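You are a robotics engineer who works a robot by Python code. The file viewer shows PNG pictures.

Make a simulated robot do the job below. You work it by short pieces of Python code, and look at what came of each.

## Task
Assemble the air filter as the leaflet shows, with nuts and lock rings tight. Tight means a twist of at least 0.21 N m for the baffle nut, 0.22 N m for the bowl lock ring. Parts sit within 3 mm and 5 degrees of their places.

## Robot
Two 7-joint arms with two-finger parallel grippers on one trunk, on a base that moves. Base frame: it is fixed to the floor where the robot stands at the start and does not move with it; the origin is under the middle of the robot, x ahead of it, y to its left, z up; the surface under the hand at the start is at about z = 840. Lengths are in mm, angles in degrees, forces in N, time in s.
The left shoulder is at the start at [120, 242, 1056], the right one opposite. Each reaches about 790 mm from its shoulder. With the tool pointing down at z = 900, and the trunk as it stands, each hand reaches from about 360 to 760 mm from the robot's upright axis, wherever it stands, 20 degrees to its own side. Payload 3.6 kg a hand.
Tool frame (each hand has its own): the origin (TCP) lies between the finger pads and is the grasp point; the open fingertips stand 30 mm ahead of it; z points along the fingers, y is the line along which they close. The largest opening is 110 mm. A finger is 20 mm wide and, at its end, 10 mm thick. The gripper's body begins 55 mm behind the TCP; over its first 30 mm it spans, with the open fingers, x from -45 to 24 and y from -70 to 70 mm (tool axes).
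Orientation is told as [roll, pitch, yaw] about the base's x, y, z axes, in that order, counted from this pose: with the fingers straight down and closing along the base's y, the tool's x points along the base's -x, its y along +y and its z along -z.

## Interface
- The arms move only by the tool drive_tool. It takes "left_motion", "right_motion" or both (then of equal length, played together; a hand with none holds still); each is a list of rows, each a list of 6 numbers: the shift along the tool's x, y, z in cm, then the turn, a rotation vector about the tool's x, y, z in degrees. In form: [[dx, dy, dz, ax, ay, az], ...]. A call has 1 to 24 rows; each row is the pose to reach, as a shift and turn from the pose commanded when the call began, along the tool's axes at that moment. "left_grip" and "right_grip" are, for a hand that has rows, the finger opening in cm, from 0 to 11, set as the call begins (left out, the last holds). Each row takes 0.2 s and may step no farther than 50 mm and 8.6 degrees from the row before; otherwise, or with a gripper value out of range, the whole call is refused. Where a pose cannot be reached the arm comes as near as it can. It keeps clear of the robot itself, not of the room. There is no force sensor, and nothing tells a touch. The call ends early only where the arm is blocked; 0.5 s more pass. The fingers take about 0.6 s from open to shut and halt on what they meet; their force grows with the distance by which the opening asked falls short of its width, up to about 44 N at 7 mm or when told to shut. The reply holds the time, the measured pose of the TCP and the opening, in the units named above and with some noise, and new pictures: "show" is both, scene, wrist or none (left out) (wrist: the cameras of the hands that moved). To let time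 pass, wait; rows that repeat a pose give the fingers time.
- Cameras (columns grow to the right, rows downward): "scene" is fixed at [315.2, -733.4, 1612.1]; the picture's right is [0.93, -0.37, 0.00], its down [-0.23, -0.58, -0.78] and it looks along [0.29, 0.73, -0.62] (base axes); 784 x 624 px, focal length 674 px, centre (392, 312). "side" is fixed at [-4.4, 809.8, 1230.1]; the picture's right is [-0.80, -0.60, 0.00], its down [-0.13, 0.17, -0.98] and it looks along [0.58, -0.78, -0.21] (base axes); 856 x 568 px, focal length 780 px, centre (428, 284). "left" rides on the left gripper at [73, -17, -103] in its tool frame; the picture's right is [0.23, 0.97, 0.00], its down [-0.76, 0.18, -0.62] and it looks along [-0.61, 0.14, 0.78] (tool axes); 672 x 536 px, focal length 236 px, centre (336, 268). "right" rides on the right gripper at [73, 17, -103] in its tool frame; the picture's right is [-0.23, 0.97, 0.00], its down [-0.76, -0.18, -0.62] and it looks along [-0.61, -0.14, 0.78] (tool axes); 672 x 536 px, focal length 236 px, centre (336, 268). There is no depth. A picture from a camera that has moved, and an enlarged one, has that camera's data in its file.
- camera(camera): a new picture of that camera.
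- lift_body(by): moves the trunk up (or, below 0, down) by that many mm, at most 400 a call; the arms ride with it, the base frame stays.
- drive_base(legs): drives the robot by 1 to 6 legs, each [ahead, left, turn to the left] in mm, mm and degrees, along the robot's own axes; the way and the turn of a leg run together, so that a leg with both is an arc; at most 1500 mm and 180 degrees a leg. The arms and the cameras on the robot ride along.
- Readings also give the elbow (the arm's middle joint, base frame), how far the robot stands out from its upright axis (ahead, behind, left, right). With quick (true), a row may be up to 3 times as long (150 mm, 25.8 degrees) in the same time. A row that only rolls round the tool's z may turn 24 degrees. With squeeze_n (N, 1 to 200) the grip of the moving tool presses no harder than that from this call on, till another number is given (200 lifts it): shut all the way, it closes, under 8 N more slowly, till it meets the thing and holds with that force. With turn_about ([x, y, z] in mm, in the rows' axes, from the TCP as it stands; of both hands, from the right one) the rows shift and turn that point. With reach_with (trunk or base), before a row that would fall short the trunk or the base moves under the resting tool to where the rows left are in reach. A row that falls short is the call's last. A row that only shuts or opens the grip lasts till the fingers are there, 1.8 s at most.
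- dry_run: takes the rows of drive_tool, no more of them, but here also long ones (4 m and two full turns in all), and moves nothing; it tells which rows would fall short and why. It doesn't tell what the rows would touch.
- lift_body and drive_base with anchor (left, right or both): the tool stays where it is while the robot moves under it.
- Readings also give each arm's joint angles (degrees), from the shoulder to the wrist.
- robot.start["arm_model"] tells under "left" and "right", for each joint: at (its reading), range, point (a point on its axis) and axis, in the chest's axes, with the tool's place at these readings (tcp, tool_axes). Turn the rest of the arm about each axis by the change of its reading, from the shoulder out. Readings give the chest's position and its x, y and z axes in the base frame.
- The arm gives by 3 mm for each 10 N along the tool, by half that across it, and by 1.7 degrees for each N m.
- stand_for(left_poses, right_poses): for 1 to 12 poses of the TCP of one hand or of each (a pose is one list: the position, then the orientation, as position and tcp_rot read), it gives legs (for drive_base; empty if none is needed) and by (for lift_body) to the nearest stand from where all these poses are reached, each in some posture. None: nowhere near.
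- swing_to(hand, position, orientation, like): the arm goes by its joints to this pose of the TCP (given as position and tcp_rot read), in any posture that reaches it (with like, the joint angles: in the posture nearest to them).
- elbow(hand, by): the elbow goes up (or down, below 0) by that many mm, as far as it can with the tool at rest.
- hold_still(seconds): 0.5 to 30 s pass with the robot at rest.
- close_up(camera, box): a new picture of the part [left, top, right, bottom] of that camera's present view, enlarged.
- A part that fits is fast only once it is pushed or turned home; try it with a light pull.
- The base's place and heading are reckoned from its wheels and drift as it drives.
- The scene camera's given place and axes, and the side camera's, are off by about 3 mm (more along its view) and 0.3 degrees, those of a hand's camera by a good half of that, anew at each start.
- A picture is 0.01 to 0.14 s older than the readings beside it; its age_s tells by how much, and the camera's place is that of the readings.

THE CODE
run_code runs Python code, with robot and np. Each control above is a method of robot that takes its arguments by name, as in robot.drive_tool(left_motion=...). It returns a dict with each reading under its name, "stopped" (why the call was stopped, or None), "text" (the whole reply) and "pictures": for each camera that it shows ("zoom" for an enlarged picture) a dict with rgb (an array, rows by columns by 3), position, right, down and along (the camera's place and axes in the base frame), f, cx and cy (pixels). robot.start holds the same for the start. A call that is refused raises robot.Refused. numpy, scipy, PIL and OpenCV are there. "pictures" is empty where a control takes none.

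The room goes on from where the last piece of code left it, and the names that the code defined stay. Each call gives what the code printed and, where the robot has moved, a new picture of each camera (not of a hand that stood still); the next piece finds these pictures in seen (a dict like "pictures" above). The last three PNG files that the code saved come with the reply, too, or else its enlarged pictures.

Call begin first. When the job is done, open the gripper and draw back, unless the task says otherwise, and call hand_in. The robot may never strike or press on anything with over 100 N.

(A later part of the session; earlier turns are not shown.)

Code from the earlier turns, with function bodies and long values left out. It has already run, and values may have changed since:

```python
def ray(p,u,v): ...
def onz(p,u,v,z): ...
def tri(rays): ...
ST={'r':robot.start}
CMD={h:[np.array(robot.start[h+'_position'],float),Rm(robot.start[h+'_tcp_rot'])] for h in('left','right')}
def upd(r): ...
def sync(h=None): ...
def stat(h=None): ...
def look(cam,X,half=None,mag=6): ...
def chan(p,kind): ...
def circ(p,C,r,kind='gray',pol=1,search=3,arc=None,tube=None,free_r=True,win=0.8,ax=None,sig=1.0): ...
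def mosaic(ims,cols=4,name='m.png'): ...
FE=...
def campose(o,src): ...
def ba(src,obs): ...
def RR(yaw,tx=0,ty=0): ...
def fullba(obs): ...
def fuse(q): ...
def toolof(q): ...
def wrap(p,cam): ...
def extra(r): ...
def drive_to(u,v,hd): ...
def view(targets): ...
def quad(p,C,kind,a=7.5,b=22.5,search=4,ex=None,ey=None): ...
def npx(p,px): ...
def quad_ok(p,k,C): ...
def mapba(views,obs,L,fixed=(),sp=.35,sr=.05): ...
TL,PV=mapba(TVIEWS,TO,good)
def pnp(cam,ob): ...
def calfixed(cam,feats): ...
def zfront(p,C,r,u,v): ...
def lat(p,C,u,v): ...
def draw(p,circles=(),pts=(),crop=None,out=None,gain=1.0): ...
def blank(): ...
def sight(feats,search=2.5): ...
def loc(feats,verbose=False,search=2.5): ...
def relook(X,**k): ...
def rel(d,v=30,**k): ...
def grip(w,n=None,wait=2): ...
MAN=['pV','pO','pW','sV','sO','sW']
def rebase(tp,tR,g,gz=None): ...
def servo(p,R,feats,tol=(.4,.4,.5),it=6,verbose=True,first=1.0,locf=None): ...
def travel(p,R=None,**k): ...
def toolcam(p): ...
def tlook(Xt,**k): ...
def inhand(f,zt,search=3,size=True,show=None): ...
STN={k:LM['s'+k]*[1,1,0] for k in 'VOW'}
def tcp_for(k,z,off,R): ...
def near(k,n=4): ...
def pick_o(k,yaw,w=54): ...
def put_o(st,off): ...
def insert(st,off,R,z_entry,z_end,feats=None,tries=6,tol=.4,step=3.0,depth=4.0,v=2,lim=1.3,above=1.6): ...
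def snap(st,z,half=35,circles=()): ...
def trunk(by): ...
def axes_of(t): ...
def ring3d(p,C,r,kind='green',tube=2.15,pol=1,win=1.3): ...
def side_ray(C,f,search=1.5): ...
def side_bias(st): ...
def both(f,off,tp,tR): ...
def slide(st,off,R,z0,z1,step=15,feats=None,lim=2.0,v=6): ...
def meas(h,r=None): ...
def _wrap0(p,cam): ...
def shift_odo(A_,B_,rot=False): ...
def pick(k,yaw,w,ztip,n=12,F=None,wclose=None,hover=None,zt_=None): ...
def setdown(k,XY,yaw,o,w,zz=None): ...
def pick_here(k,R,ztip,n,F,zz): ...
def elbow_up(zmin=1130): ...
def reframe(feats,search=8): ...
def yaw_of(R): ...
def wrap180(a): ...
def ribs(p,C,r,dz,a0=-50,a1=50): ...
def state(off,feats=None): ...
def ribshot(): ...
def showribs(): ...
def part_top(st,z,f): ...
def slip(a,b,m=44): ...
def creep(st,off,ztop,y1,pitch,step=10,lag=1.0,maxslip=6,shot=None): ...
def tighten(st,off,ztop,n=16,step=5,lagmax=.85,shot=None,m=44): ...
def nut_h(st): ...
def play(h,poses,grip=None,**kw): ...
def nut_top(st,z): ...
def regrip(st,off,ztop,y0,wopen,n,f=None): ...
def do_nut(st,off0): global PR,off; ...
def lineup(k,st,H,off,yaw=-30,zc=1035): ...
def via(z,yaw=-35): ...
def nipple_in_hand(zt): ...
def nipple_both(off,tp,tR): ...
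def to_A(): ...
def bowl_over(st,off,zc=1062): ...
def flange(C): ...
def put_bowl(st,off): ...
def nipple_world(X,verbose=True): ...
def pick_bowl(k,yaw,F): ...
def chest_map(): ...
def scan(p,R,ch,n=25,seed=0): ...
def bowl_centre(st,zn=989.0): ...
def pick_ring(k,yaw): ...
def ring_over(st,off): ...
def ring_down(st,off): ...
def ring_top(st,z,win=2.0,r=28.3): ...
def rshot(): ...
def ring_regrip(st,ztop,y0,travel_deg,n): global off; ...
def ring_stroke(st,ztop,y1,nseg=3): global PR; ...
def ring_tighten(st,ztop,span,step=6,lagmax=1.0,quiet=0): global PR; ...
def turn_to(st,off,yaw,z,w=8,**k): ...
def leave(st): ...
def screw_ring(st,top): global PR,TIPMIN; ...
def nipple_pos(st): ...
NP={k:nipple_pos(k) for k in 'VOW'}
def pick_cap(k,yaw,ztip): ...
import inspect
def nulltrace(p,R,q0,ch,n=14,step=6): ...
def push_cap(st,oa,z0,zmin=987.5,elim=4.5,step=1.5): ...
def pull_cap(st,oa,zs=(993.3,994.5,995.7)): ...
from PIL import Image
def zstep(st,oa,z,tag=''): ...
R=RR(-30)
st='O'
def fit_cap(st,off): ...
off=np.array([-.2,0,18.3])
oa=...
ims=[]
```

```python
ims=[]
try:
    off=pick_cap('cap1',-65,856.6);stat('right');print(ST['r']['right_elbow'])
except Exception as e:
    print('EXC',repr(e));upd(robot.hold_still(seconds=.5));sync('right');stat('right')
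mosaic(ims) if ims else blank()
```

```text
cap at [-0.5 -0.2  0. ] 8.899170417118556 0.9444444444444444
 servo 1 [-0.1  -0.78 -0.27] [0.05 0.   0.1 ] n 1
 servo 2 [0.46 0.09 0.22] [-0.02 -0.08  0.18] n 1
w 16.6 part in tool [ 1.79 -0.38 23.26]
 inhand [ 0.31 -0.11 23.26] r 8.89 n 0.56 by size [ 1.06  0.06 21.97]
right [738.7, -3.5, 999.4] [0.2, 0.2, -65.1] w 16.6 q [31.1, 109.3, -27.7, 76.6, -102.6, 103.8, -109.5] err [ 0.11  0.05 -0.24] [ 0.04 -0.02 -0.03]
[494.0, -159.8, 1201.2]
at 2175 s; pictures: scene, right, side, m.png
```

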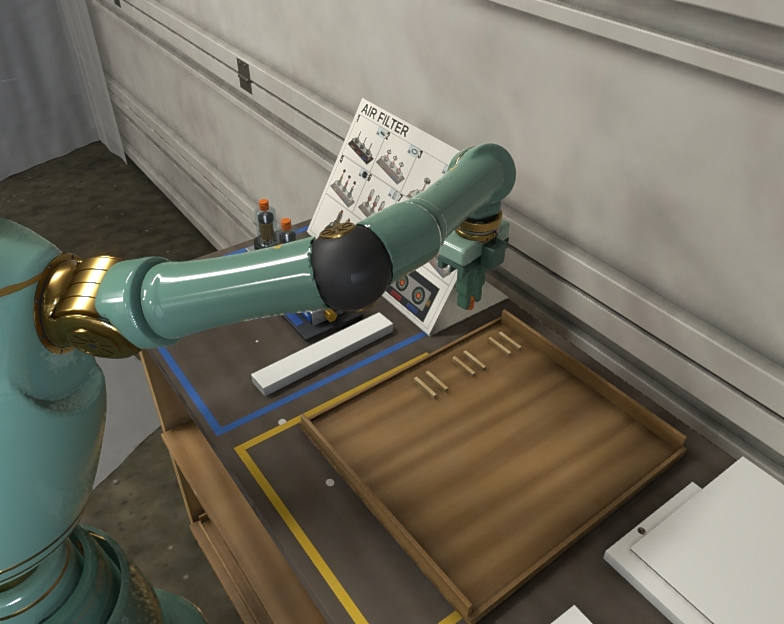

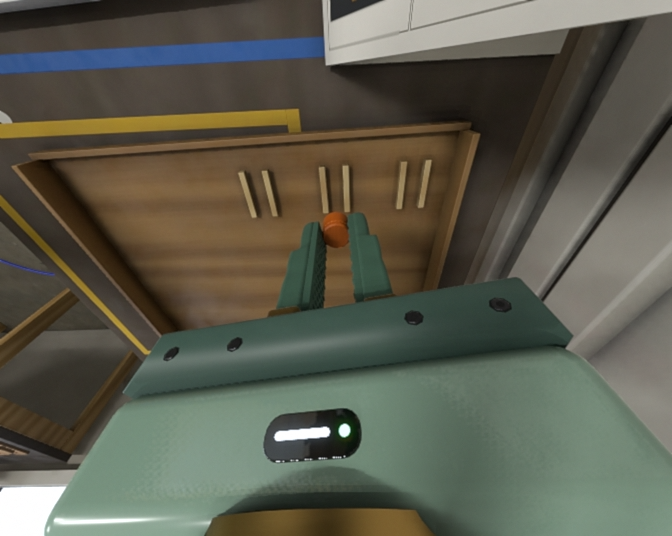

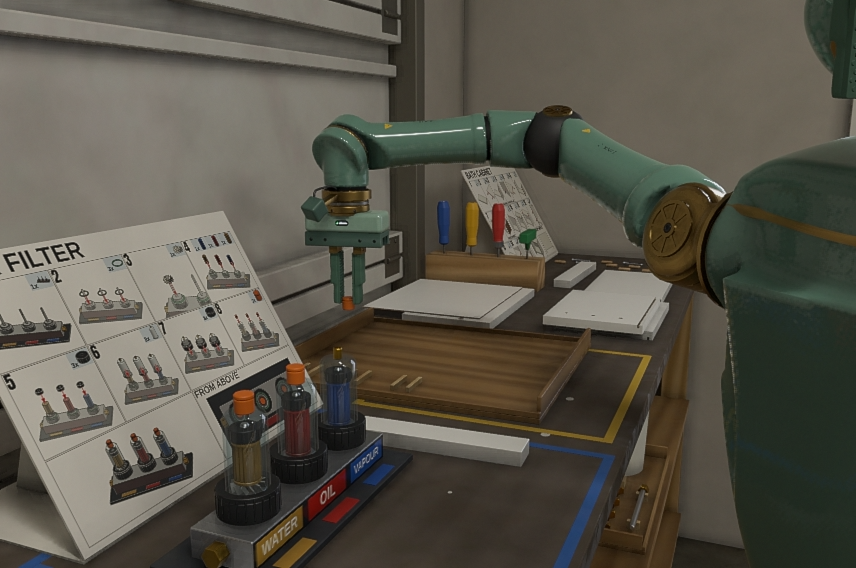

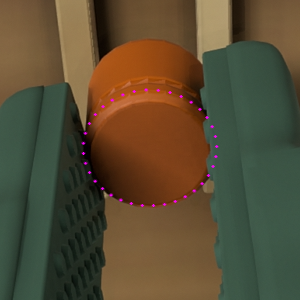

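```python
ims=[];R=RR(-30);st='V'
try:
    travel([620,30,1045],RR(-50));elbow_up(1225)
    travel([570,150,1052],RR(-35));stat('right')
    travel(tcp_for(st,1028,off,R),R);stat('right');print(ST['r']['right_elbow'])
    tp,tR=servo(tcp_for(st,1014,off,R),R,MAN)
    o2,p1,p2=both(FE['cap1'],off,tp,tR)
    f0=inhand(FE['cap1'],o2[2],size=False,show=ims)
    C=tp+tR@o2
    ims+= [draw(p1,[(C,8.8)],crop=(C,22),out=400),draw(p2,[(C,8.8)],crop=(C,22),out=400)]
    snap(st,1000,half=28)
except Exception as e:
    print('EXC',e);upd(robot.hold_still(seconds=.5));sync('right');stat('right')
mosaic(ims) if ims else blank()
```

```text
right [564.5, 147.6, 1052.8] [0.2, 0.1, -34.8] w 16.6 q [18.1, 115.6, 2.7, 111.4, -97.0, 106.2, -98.7] err [-0.82 -0.88  0.32] [ 0.09 -0.01  0.01]
right [550.7, 222.0, 1049.6] [-0.3, -0.2, -29.7] w 16.6 q [-4.9, 124.3, 20.9, 105.5, -88.7, 97.9, -95.6] err [-0.47  0.4  -0.66] [-0.14 -0.01  0.05]
[497.1, -61.5, 1271.2]
 servo 6 [0.03 0.01 0.29] [-0.15  0.2  -0.17] n 8
 both [ 0.34 -1.34 23.52] [1.39 1.39] n 0.6 0.2222222222222222
 inhand [-0.13 -0.02 23.52] r 9.06 n 0.62 by size [ 2.01  0.46 19.85]
at 2187 s; pictures: scene, right, side, m.png
```

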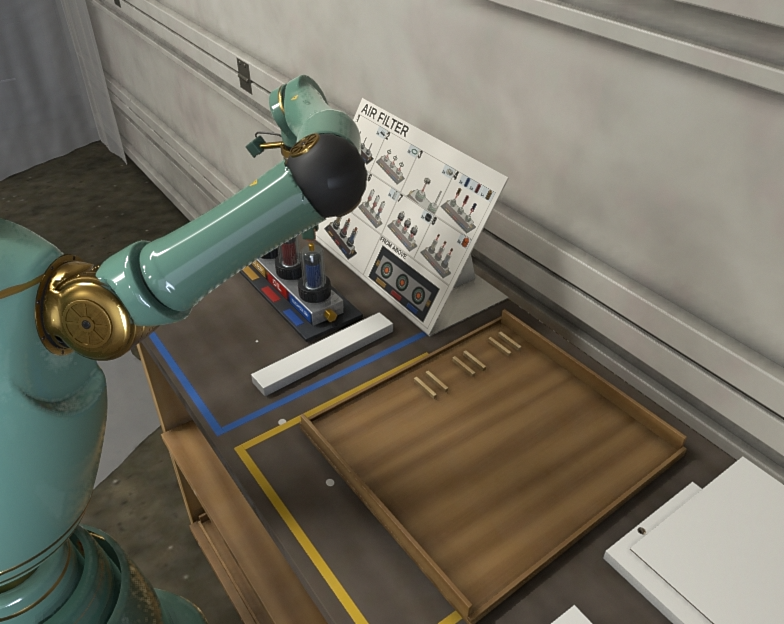

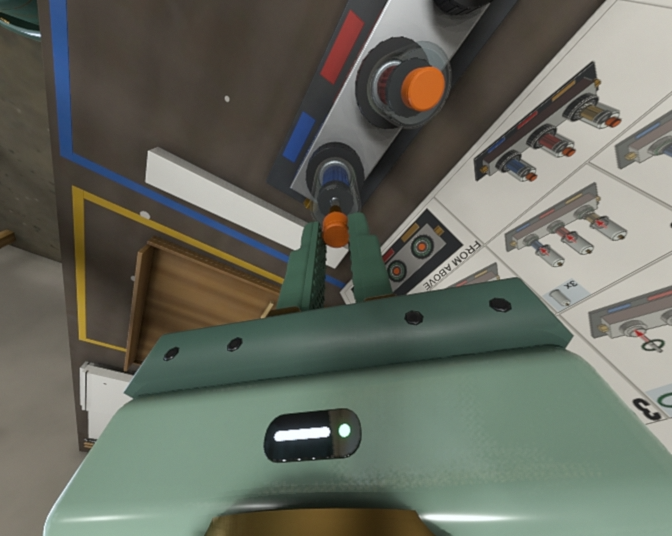

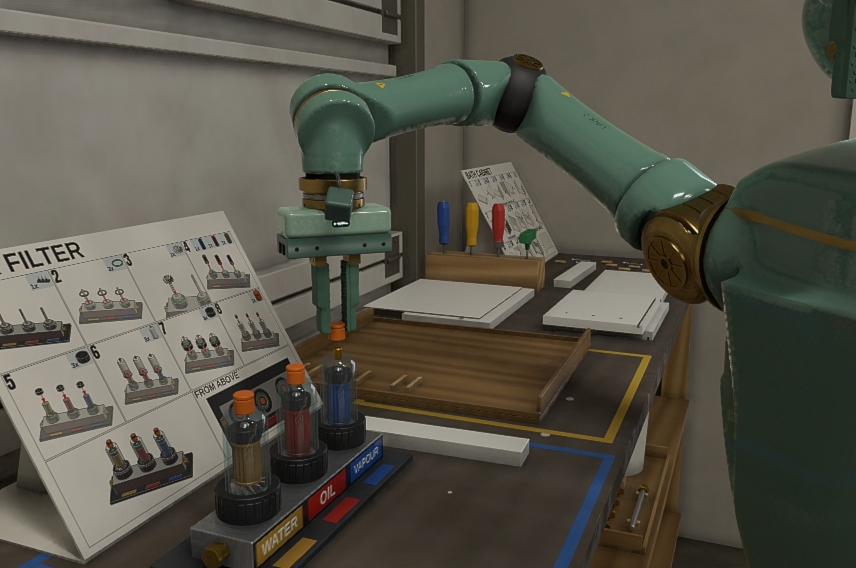

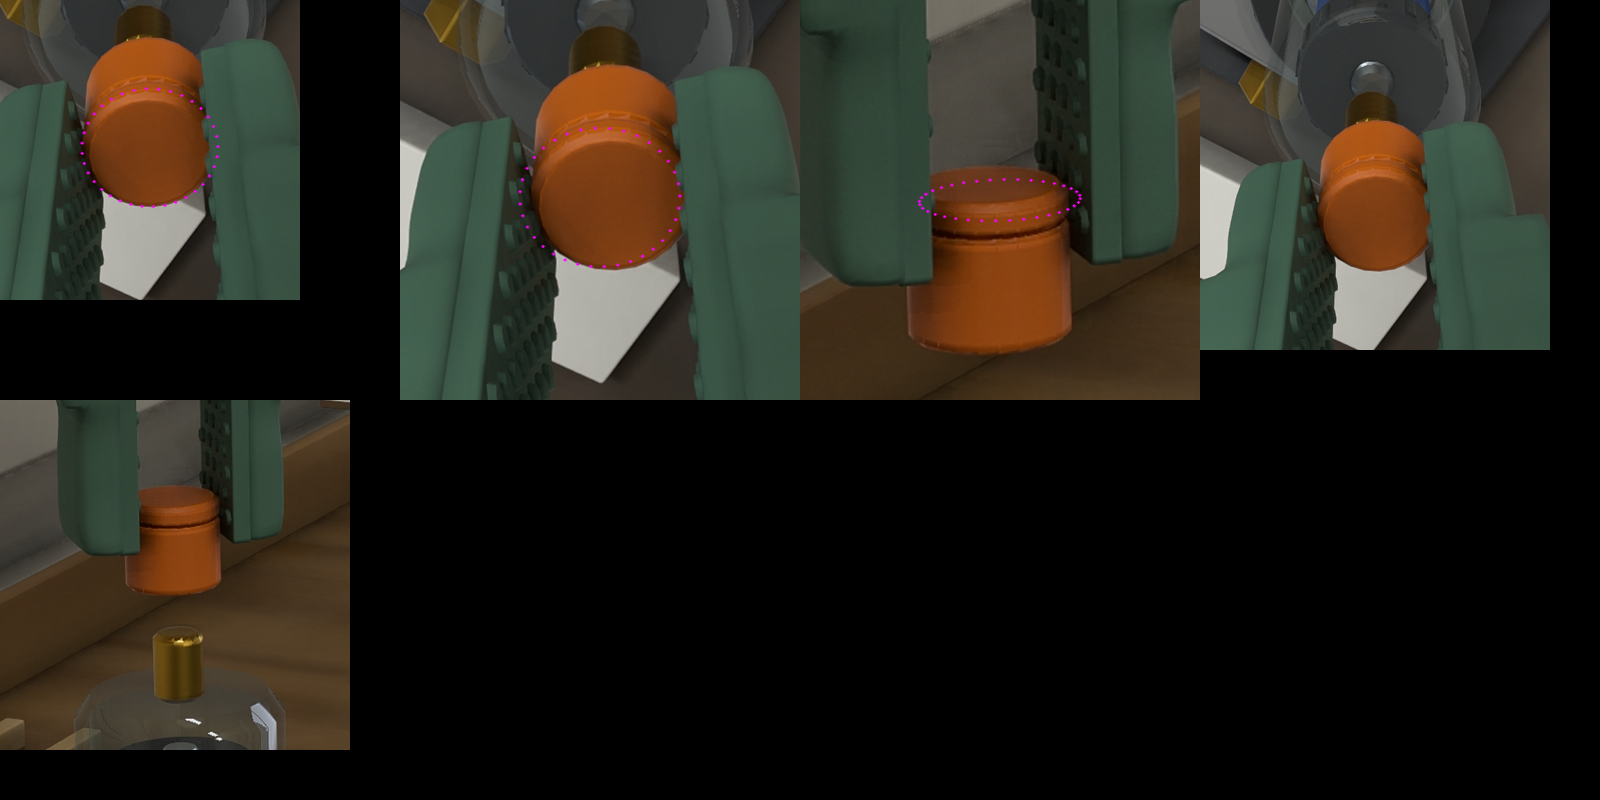

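```python
off=np.array([.15,0,22.3]);ims=[]
try:
    oa,res=fit_cap(st,off);snap(st,987,half=26)
except Exception as e:
    print('EXC',e);stat('right')
mosaic(ims) if ims else blank()
```

```text
servo 9 [ 0.29 -0.11 -0.22] [ 0.13  0.12 -0.13] n 8
  z 1003.8 [-0.23 -0.74  0.2 ]
  z 1000.8 [ 0.38 -0.89 -0.08]
  z 997.8 [ 0.29 -1.02  1.09]
  z 997.7 [ 0.2  -0.88  0.39]
  push cmd 996.5 actual 996.57 [ 0.39 -0.8   0.07]
  push cmd 995.0 actual 994.81 [ 0.47 -0.92 -0.19]
 free offset -0.06
  push cmd 993.3 actual 993.28 [ 0.56 -0.79 -0.05]
  push cmd 991.5 actual 993.13 [ 0.47 -0.66  1.6 ]
  push cmd 989.6 actual 993.14 [ 0.34 -0.46  3.51]
  pull cmd 992.5 actual 993.17 [ 0.44 -0.44  0.67]
  pull cmd 993.5 actual 993.14 [ 0.51 -0.5  -0.36]
  pull cmd 994.2 actual 993.16 [ 0.47 -0.3  -1.04]
 held True
at 2209 s; pictures: scene, right, side, m.png
```

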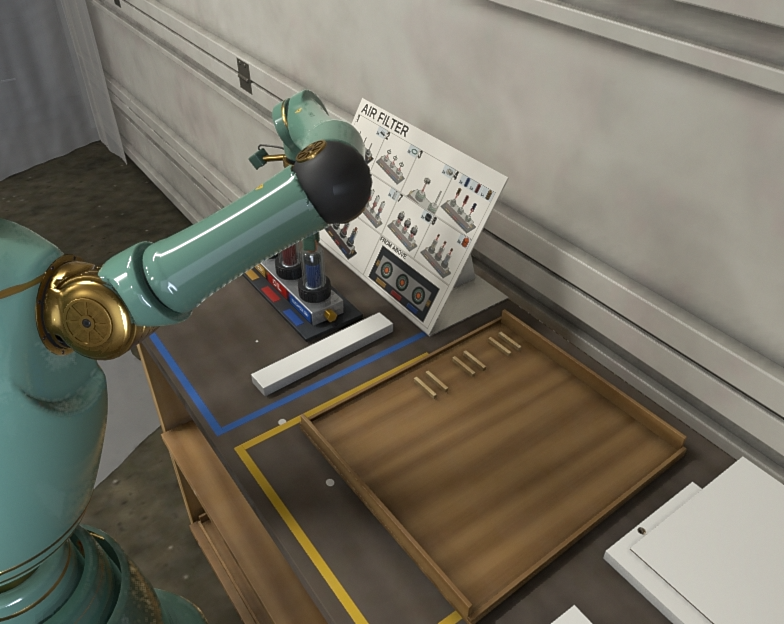

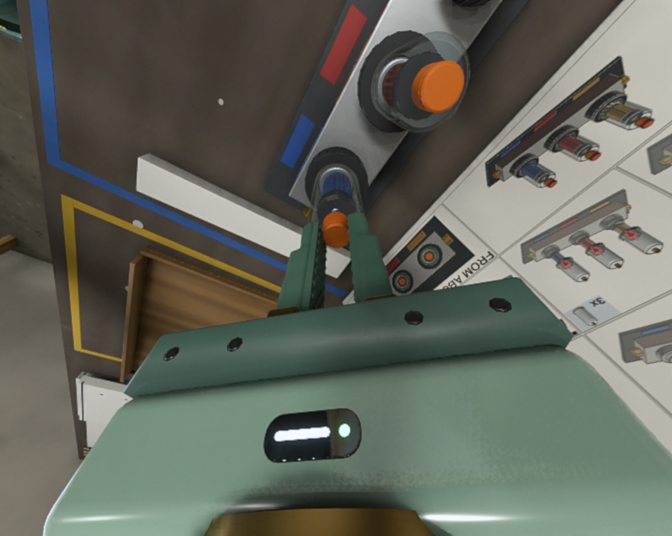

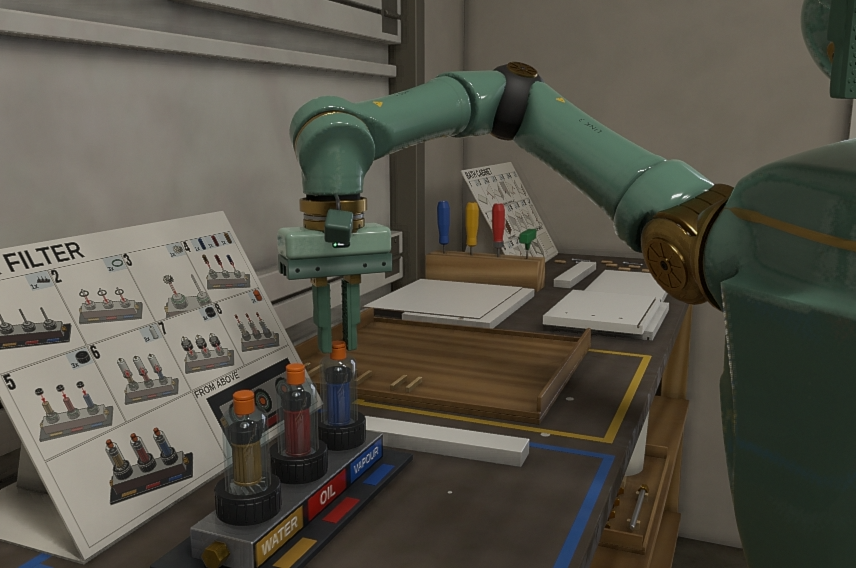

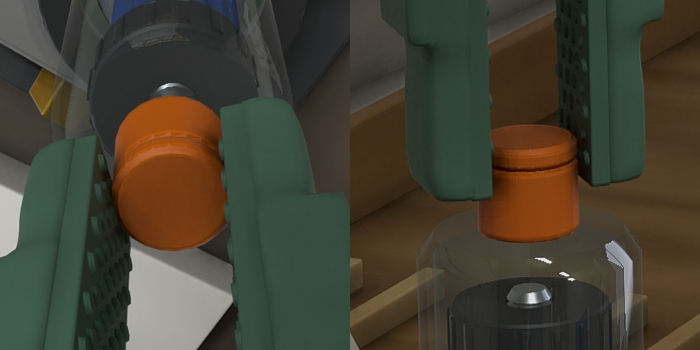

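```python
ims=[]
try:
    zstep(st,oa,992.4,'ease')
    print(grip(36))
    travel([*CMD['right'][0][:2],1060],R);loc(MAN)
    for s in 'WOV': print(s,part_top(s,993,FE['cap1']))
    travel([580,110,1075],RR(-40),grip=100);elbow_up(1240)
    travel([580,-30,1075],RR(-50));stat('right')
    upd(robot.hold_still(seconds=2))
    Image.fromarray(robot.close_up(camera='side',box=[170,325,420,568])['pictures']['zoom']['rgb']).save('f1.png')
    Image.fromarray(robot.close_up(camera='scene',box=[205,190,385,345])['pictures']['zoom']['rgb']).save('f2.png')
    for s in 'WOV':
        C=STN[s]+[0,0,942];ims.append(draw(look('side',C,half=66),crop=(C,66),out=520))
except Exception as e:
    print('EXC',repr(e));stat('right')
mosaic(ims) if ims else blank()
```

```text
ease cmd 992.4 actual 993.15 [ 0.26 -0.21  0.75]
35.7
W (np.float64(993.438539284731), 0.5575857866056717, 0.32222222222222224)
O (np.float64(992.8321769221423), 0.3768158939220967, 0.23333333333333334)
V (np.float64(993.7223763511008), 0.41442153469998094, 0.26666666666666666)
elbow 1237.1 -> 1258.0 []
right [576.6, -30.7, 1074.0] [0.2, -0.1, -49.8] w 100.1 q [58.9, 135.0, -43.9, 114.2, -92.1, 105.8, -112.9] err [-0.18 -0.22 -0.4 ] [ 0.02 -0.09  0.01]
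at 2218 s; pictures: scene, right, side, f1.png, f2.png, m.png
```

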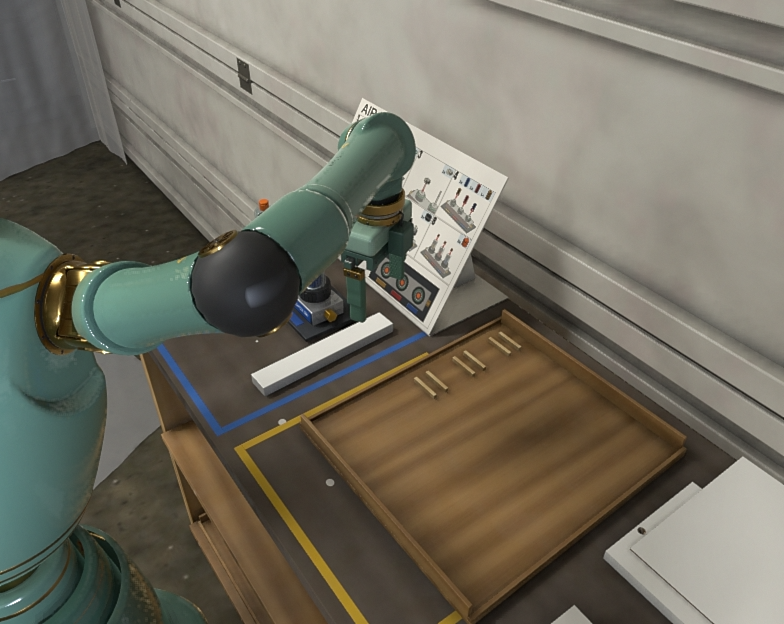

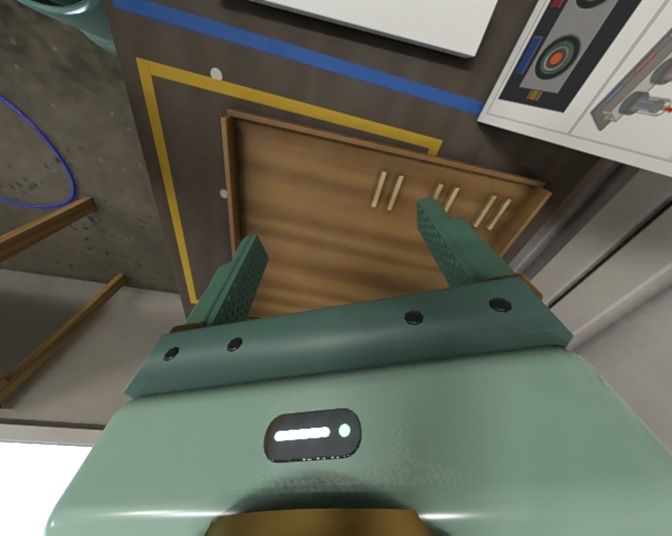

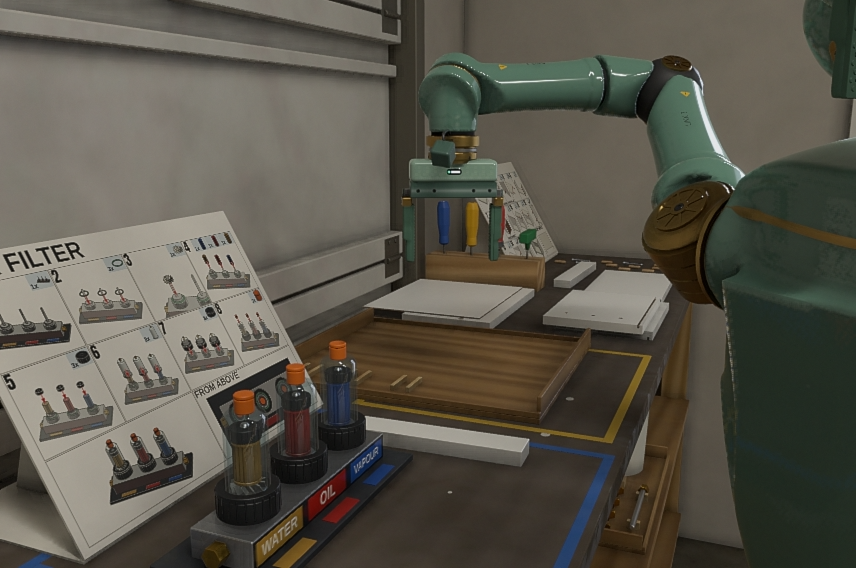

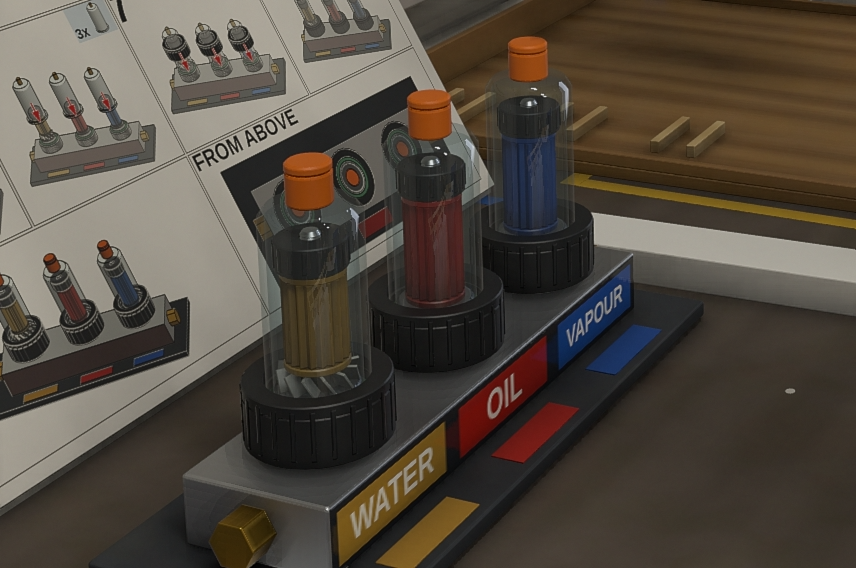

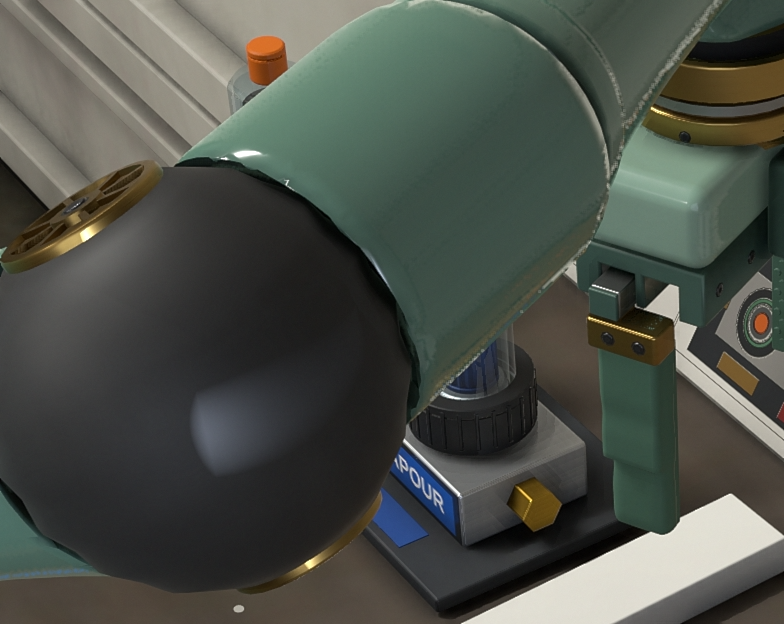

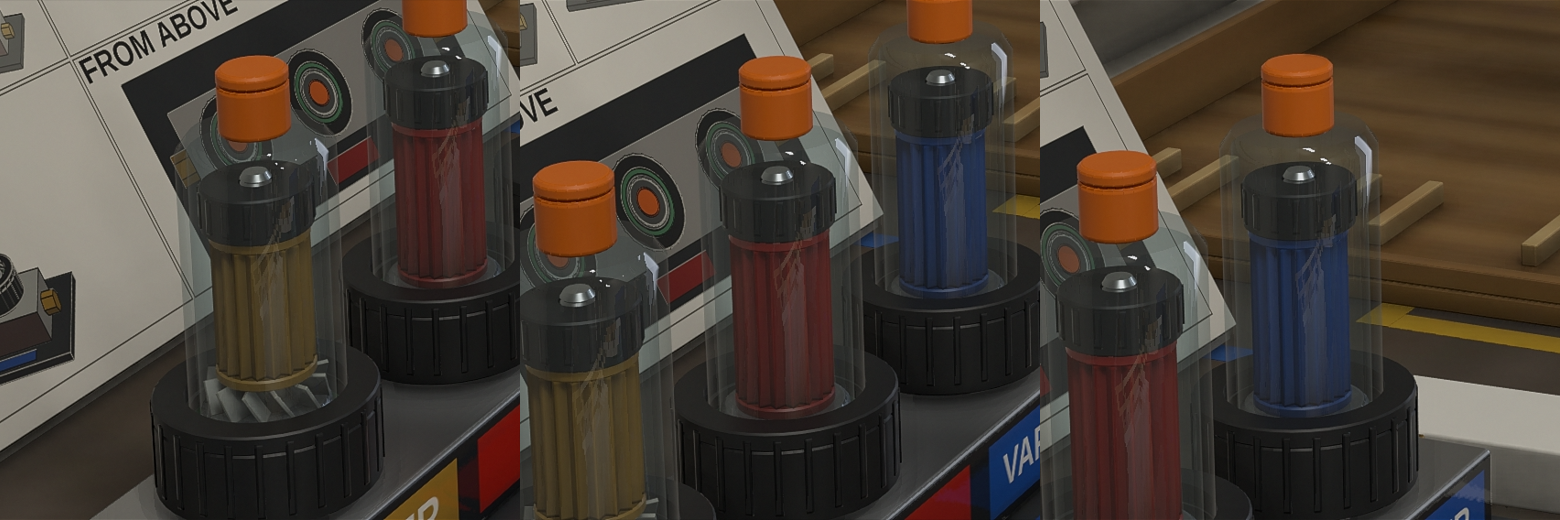

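Request:
hand_in()

```text
Handed in.
```

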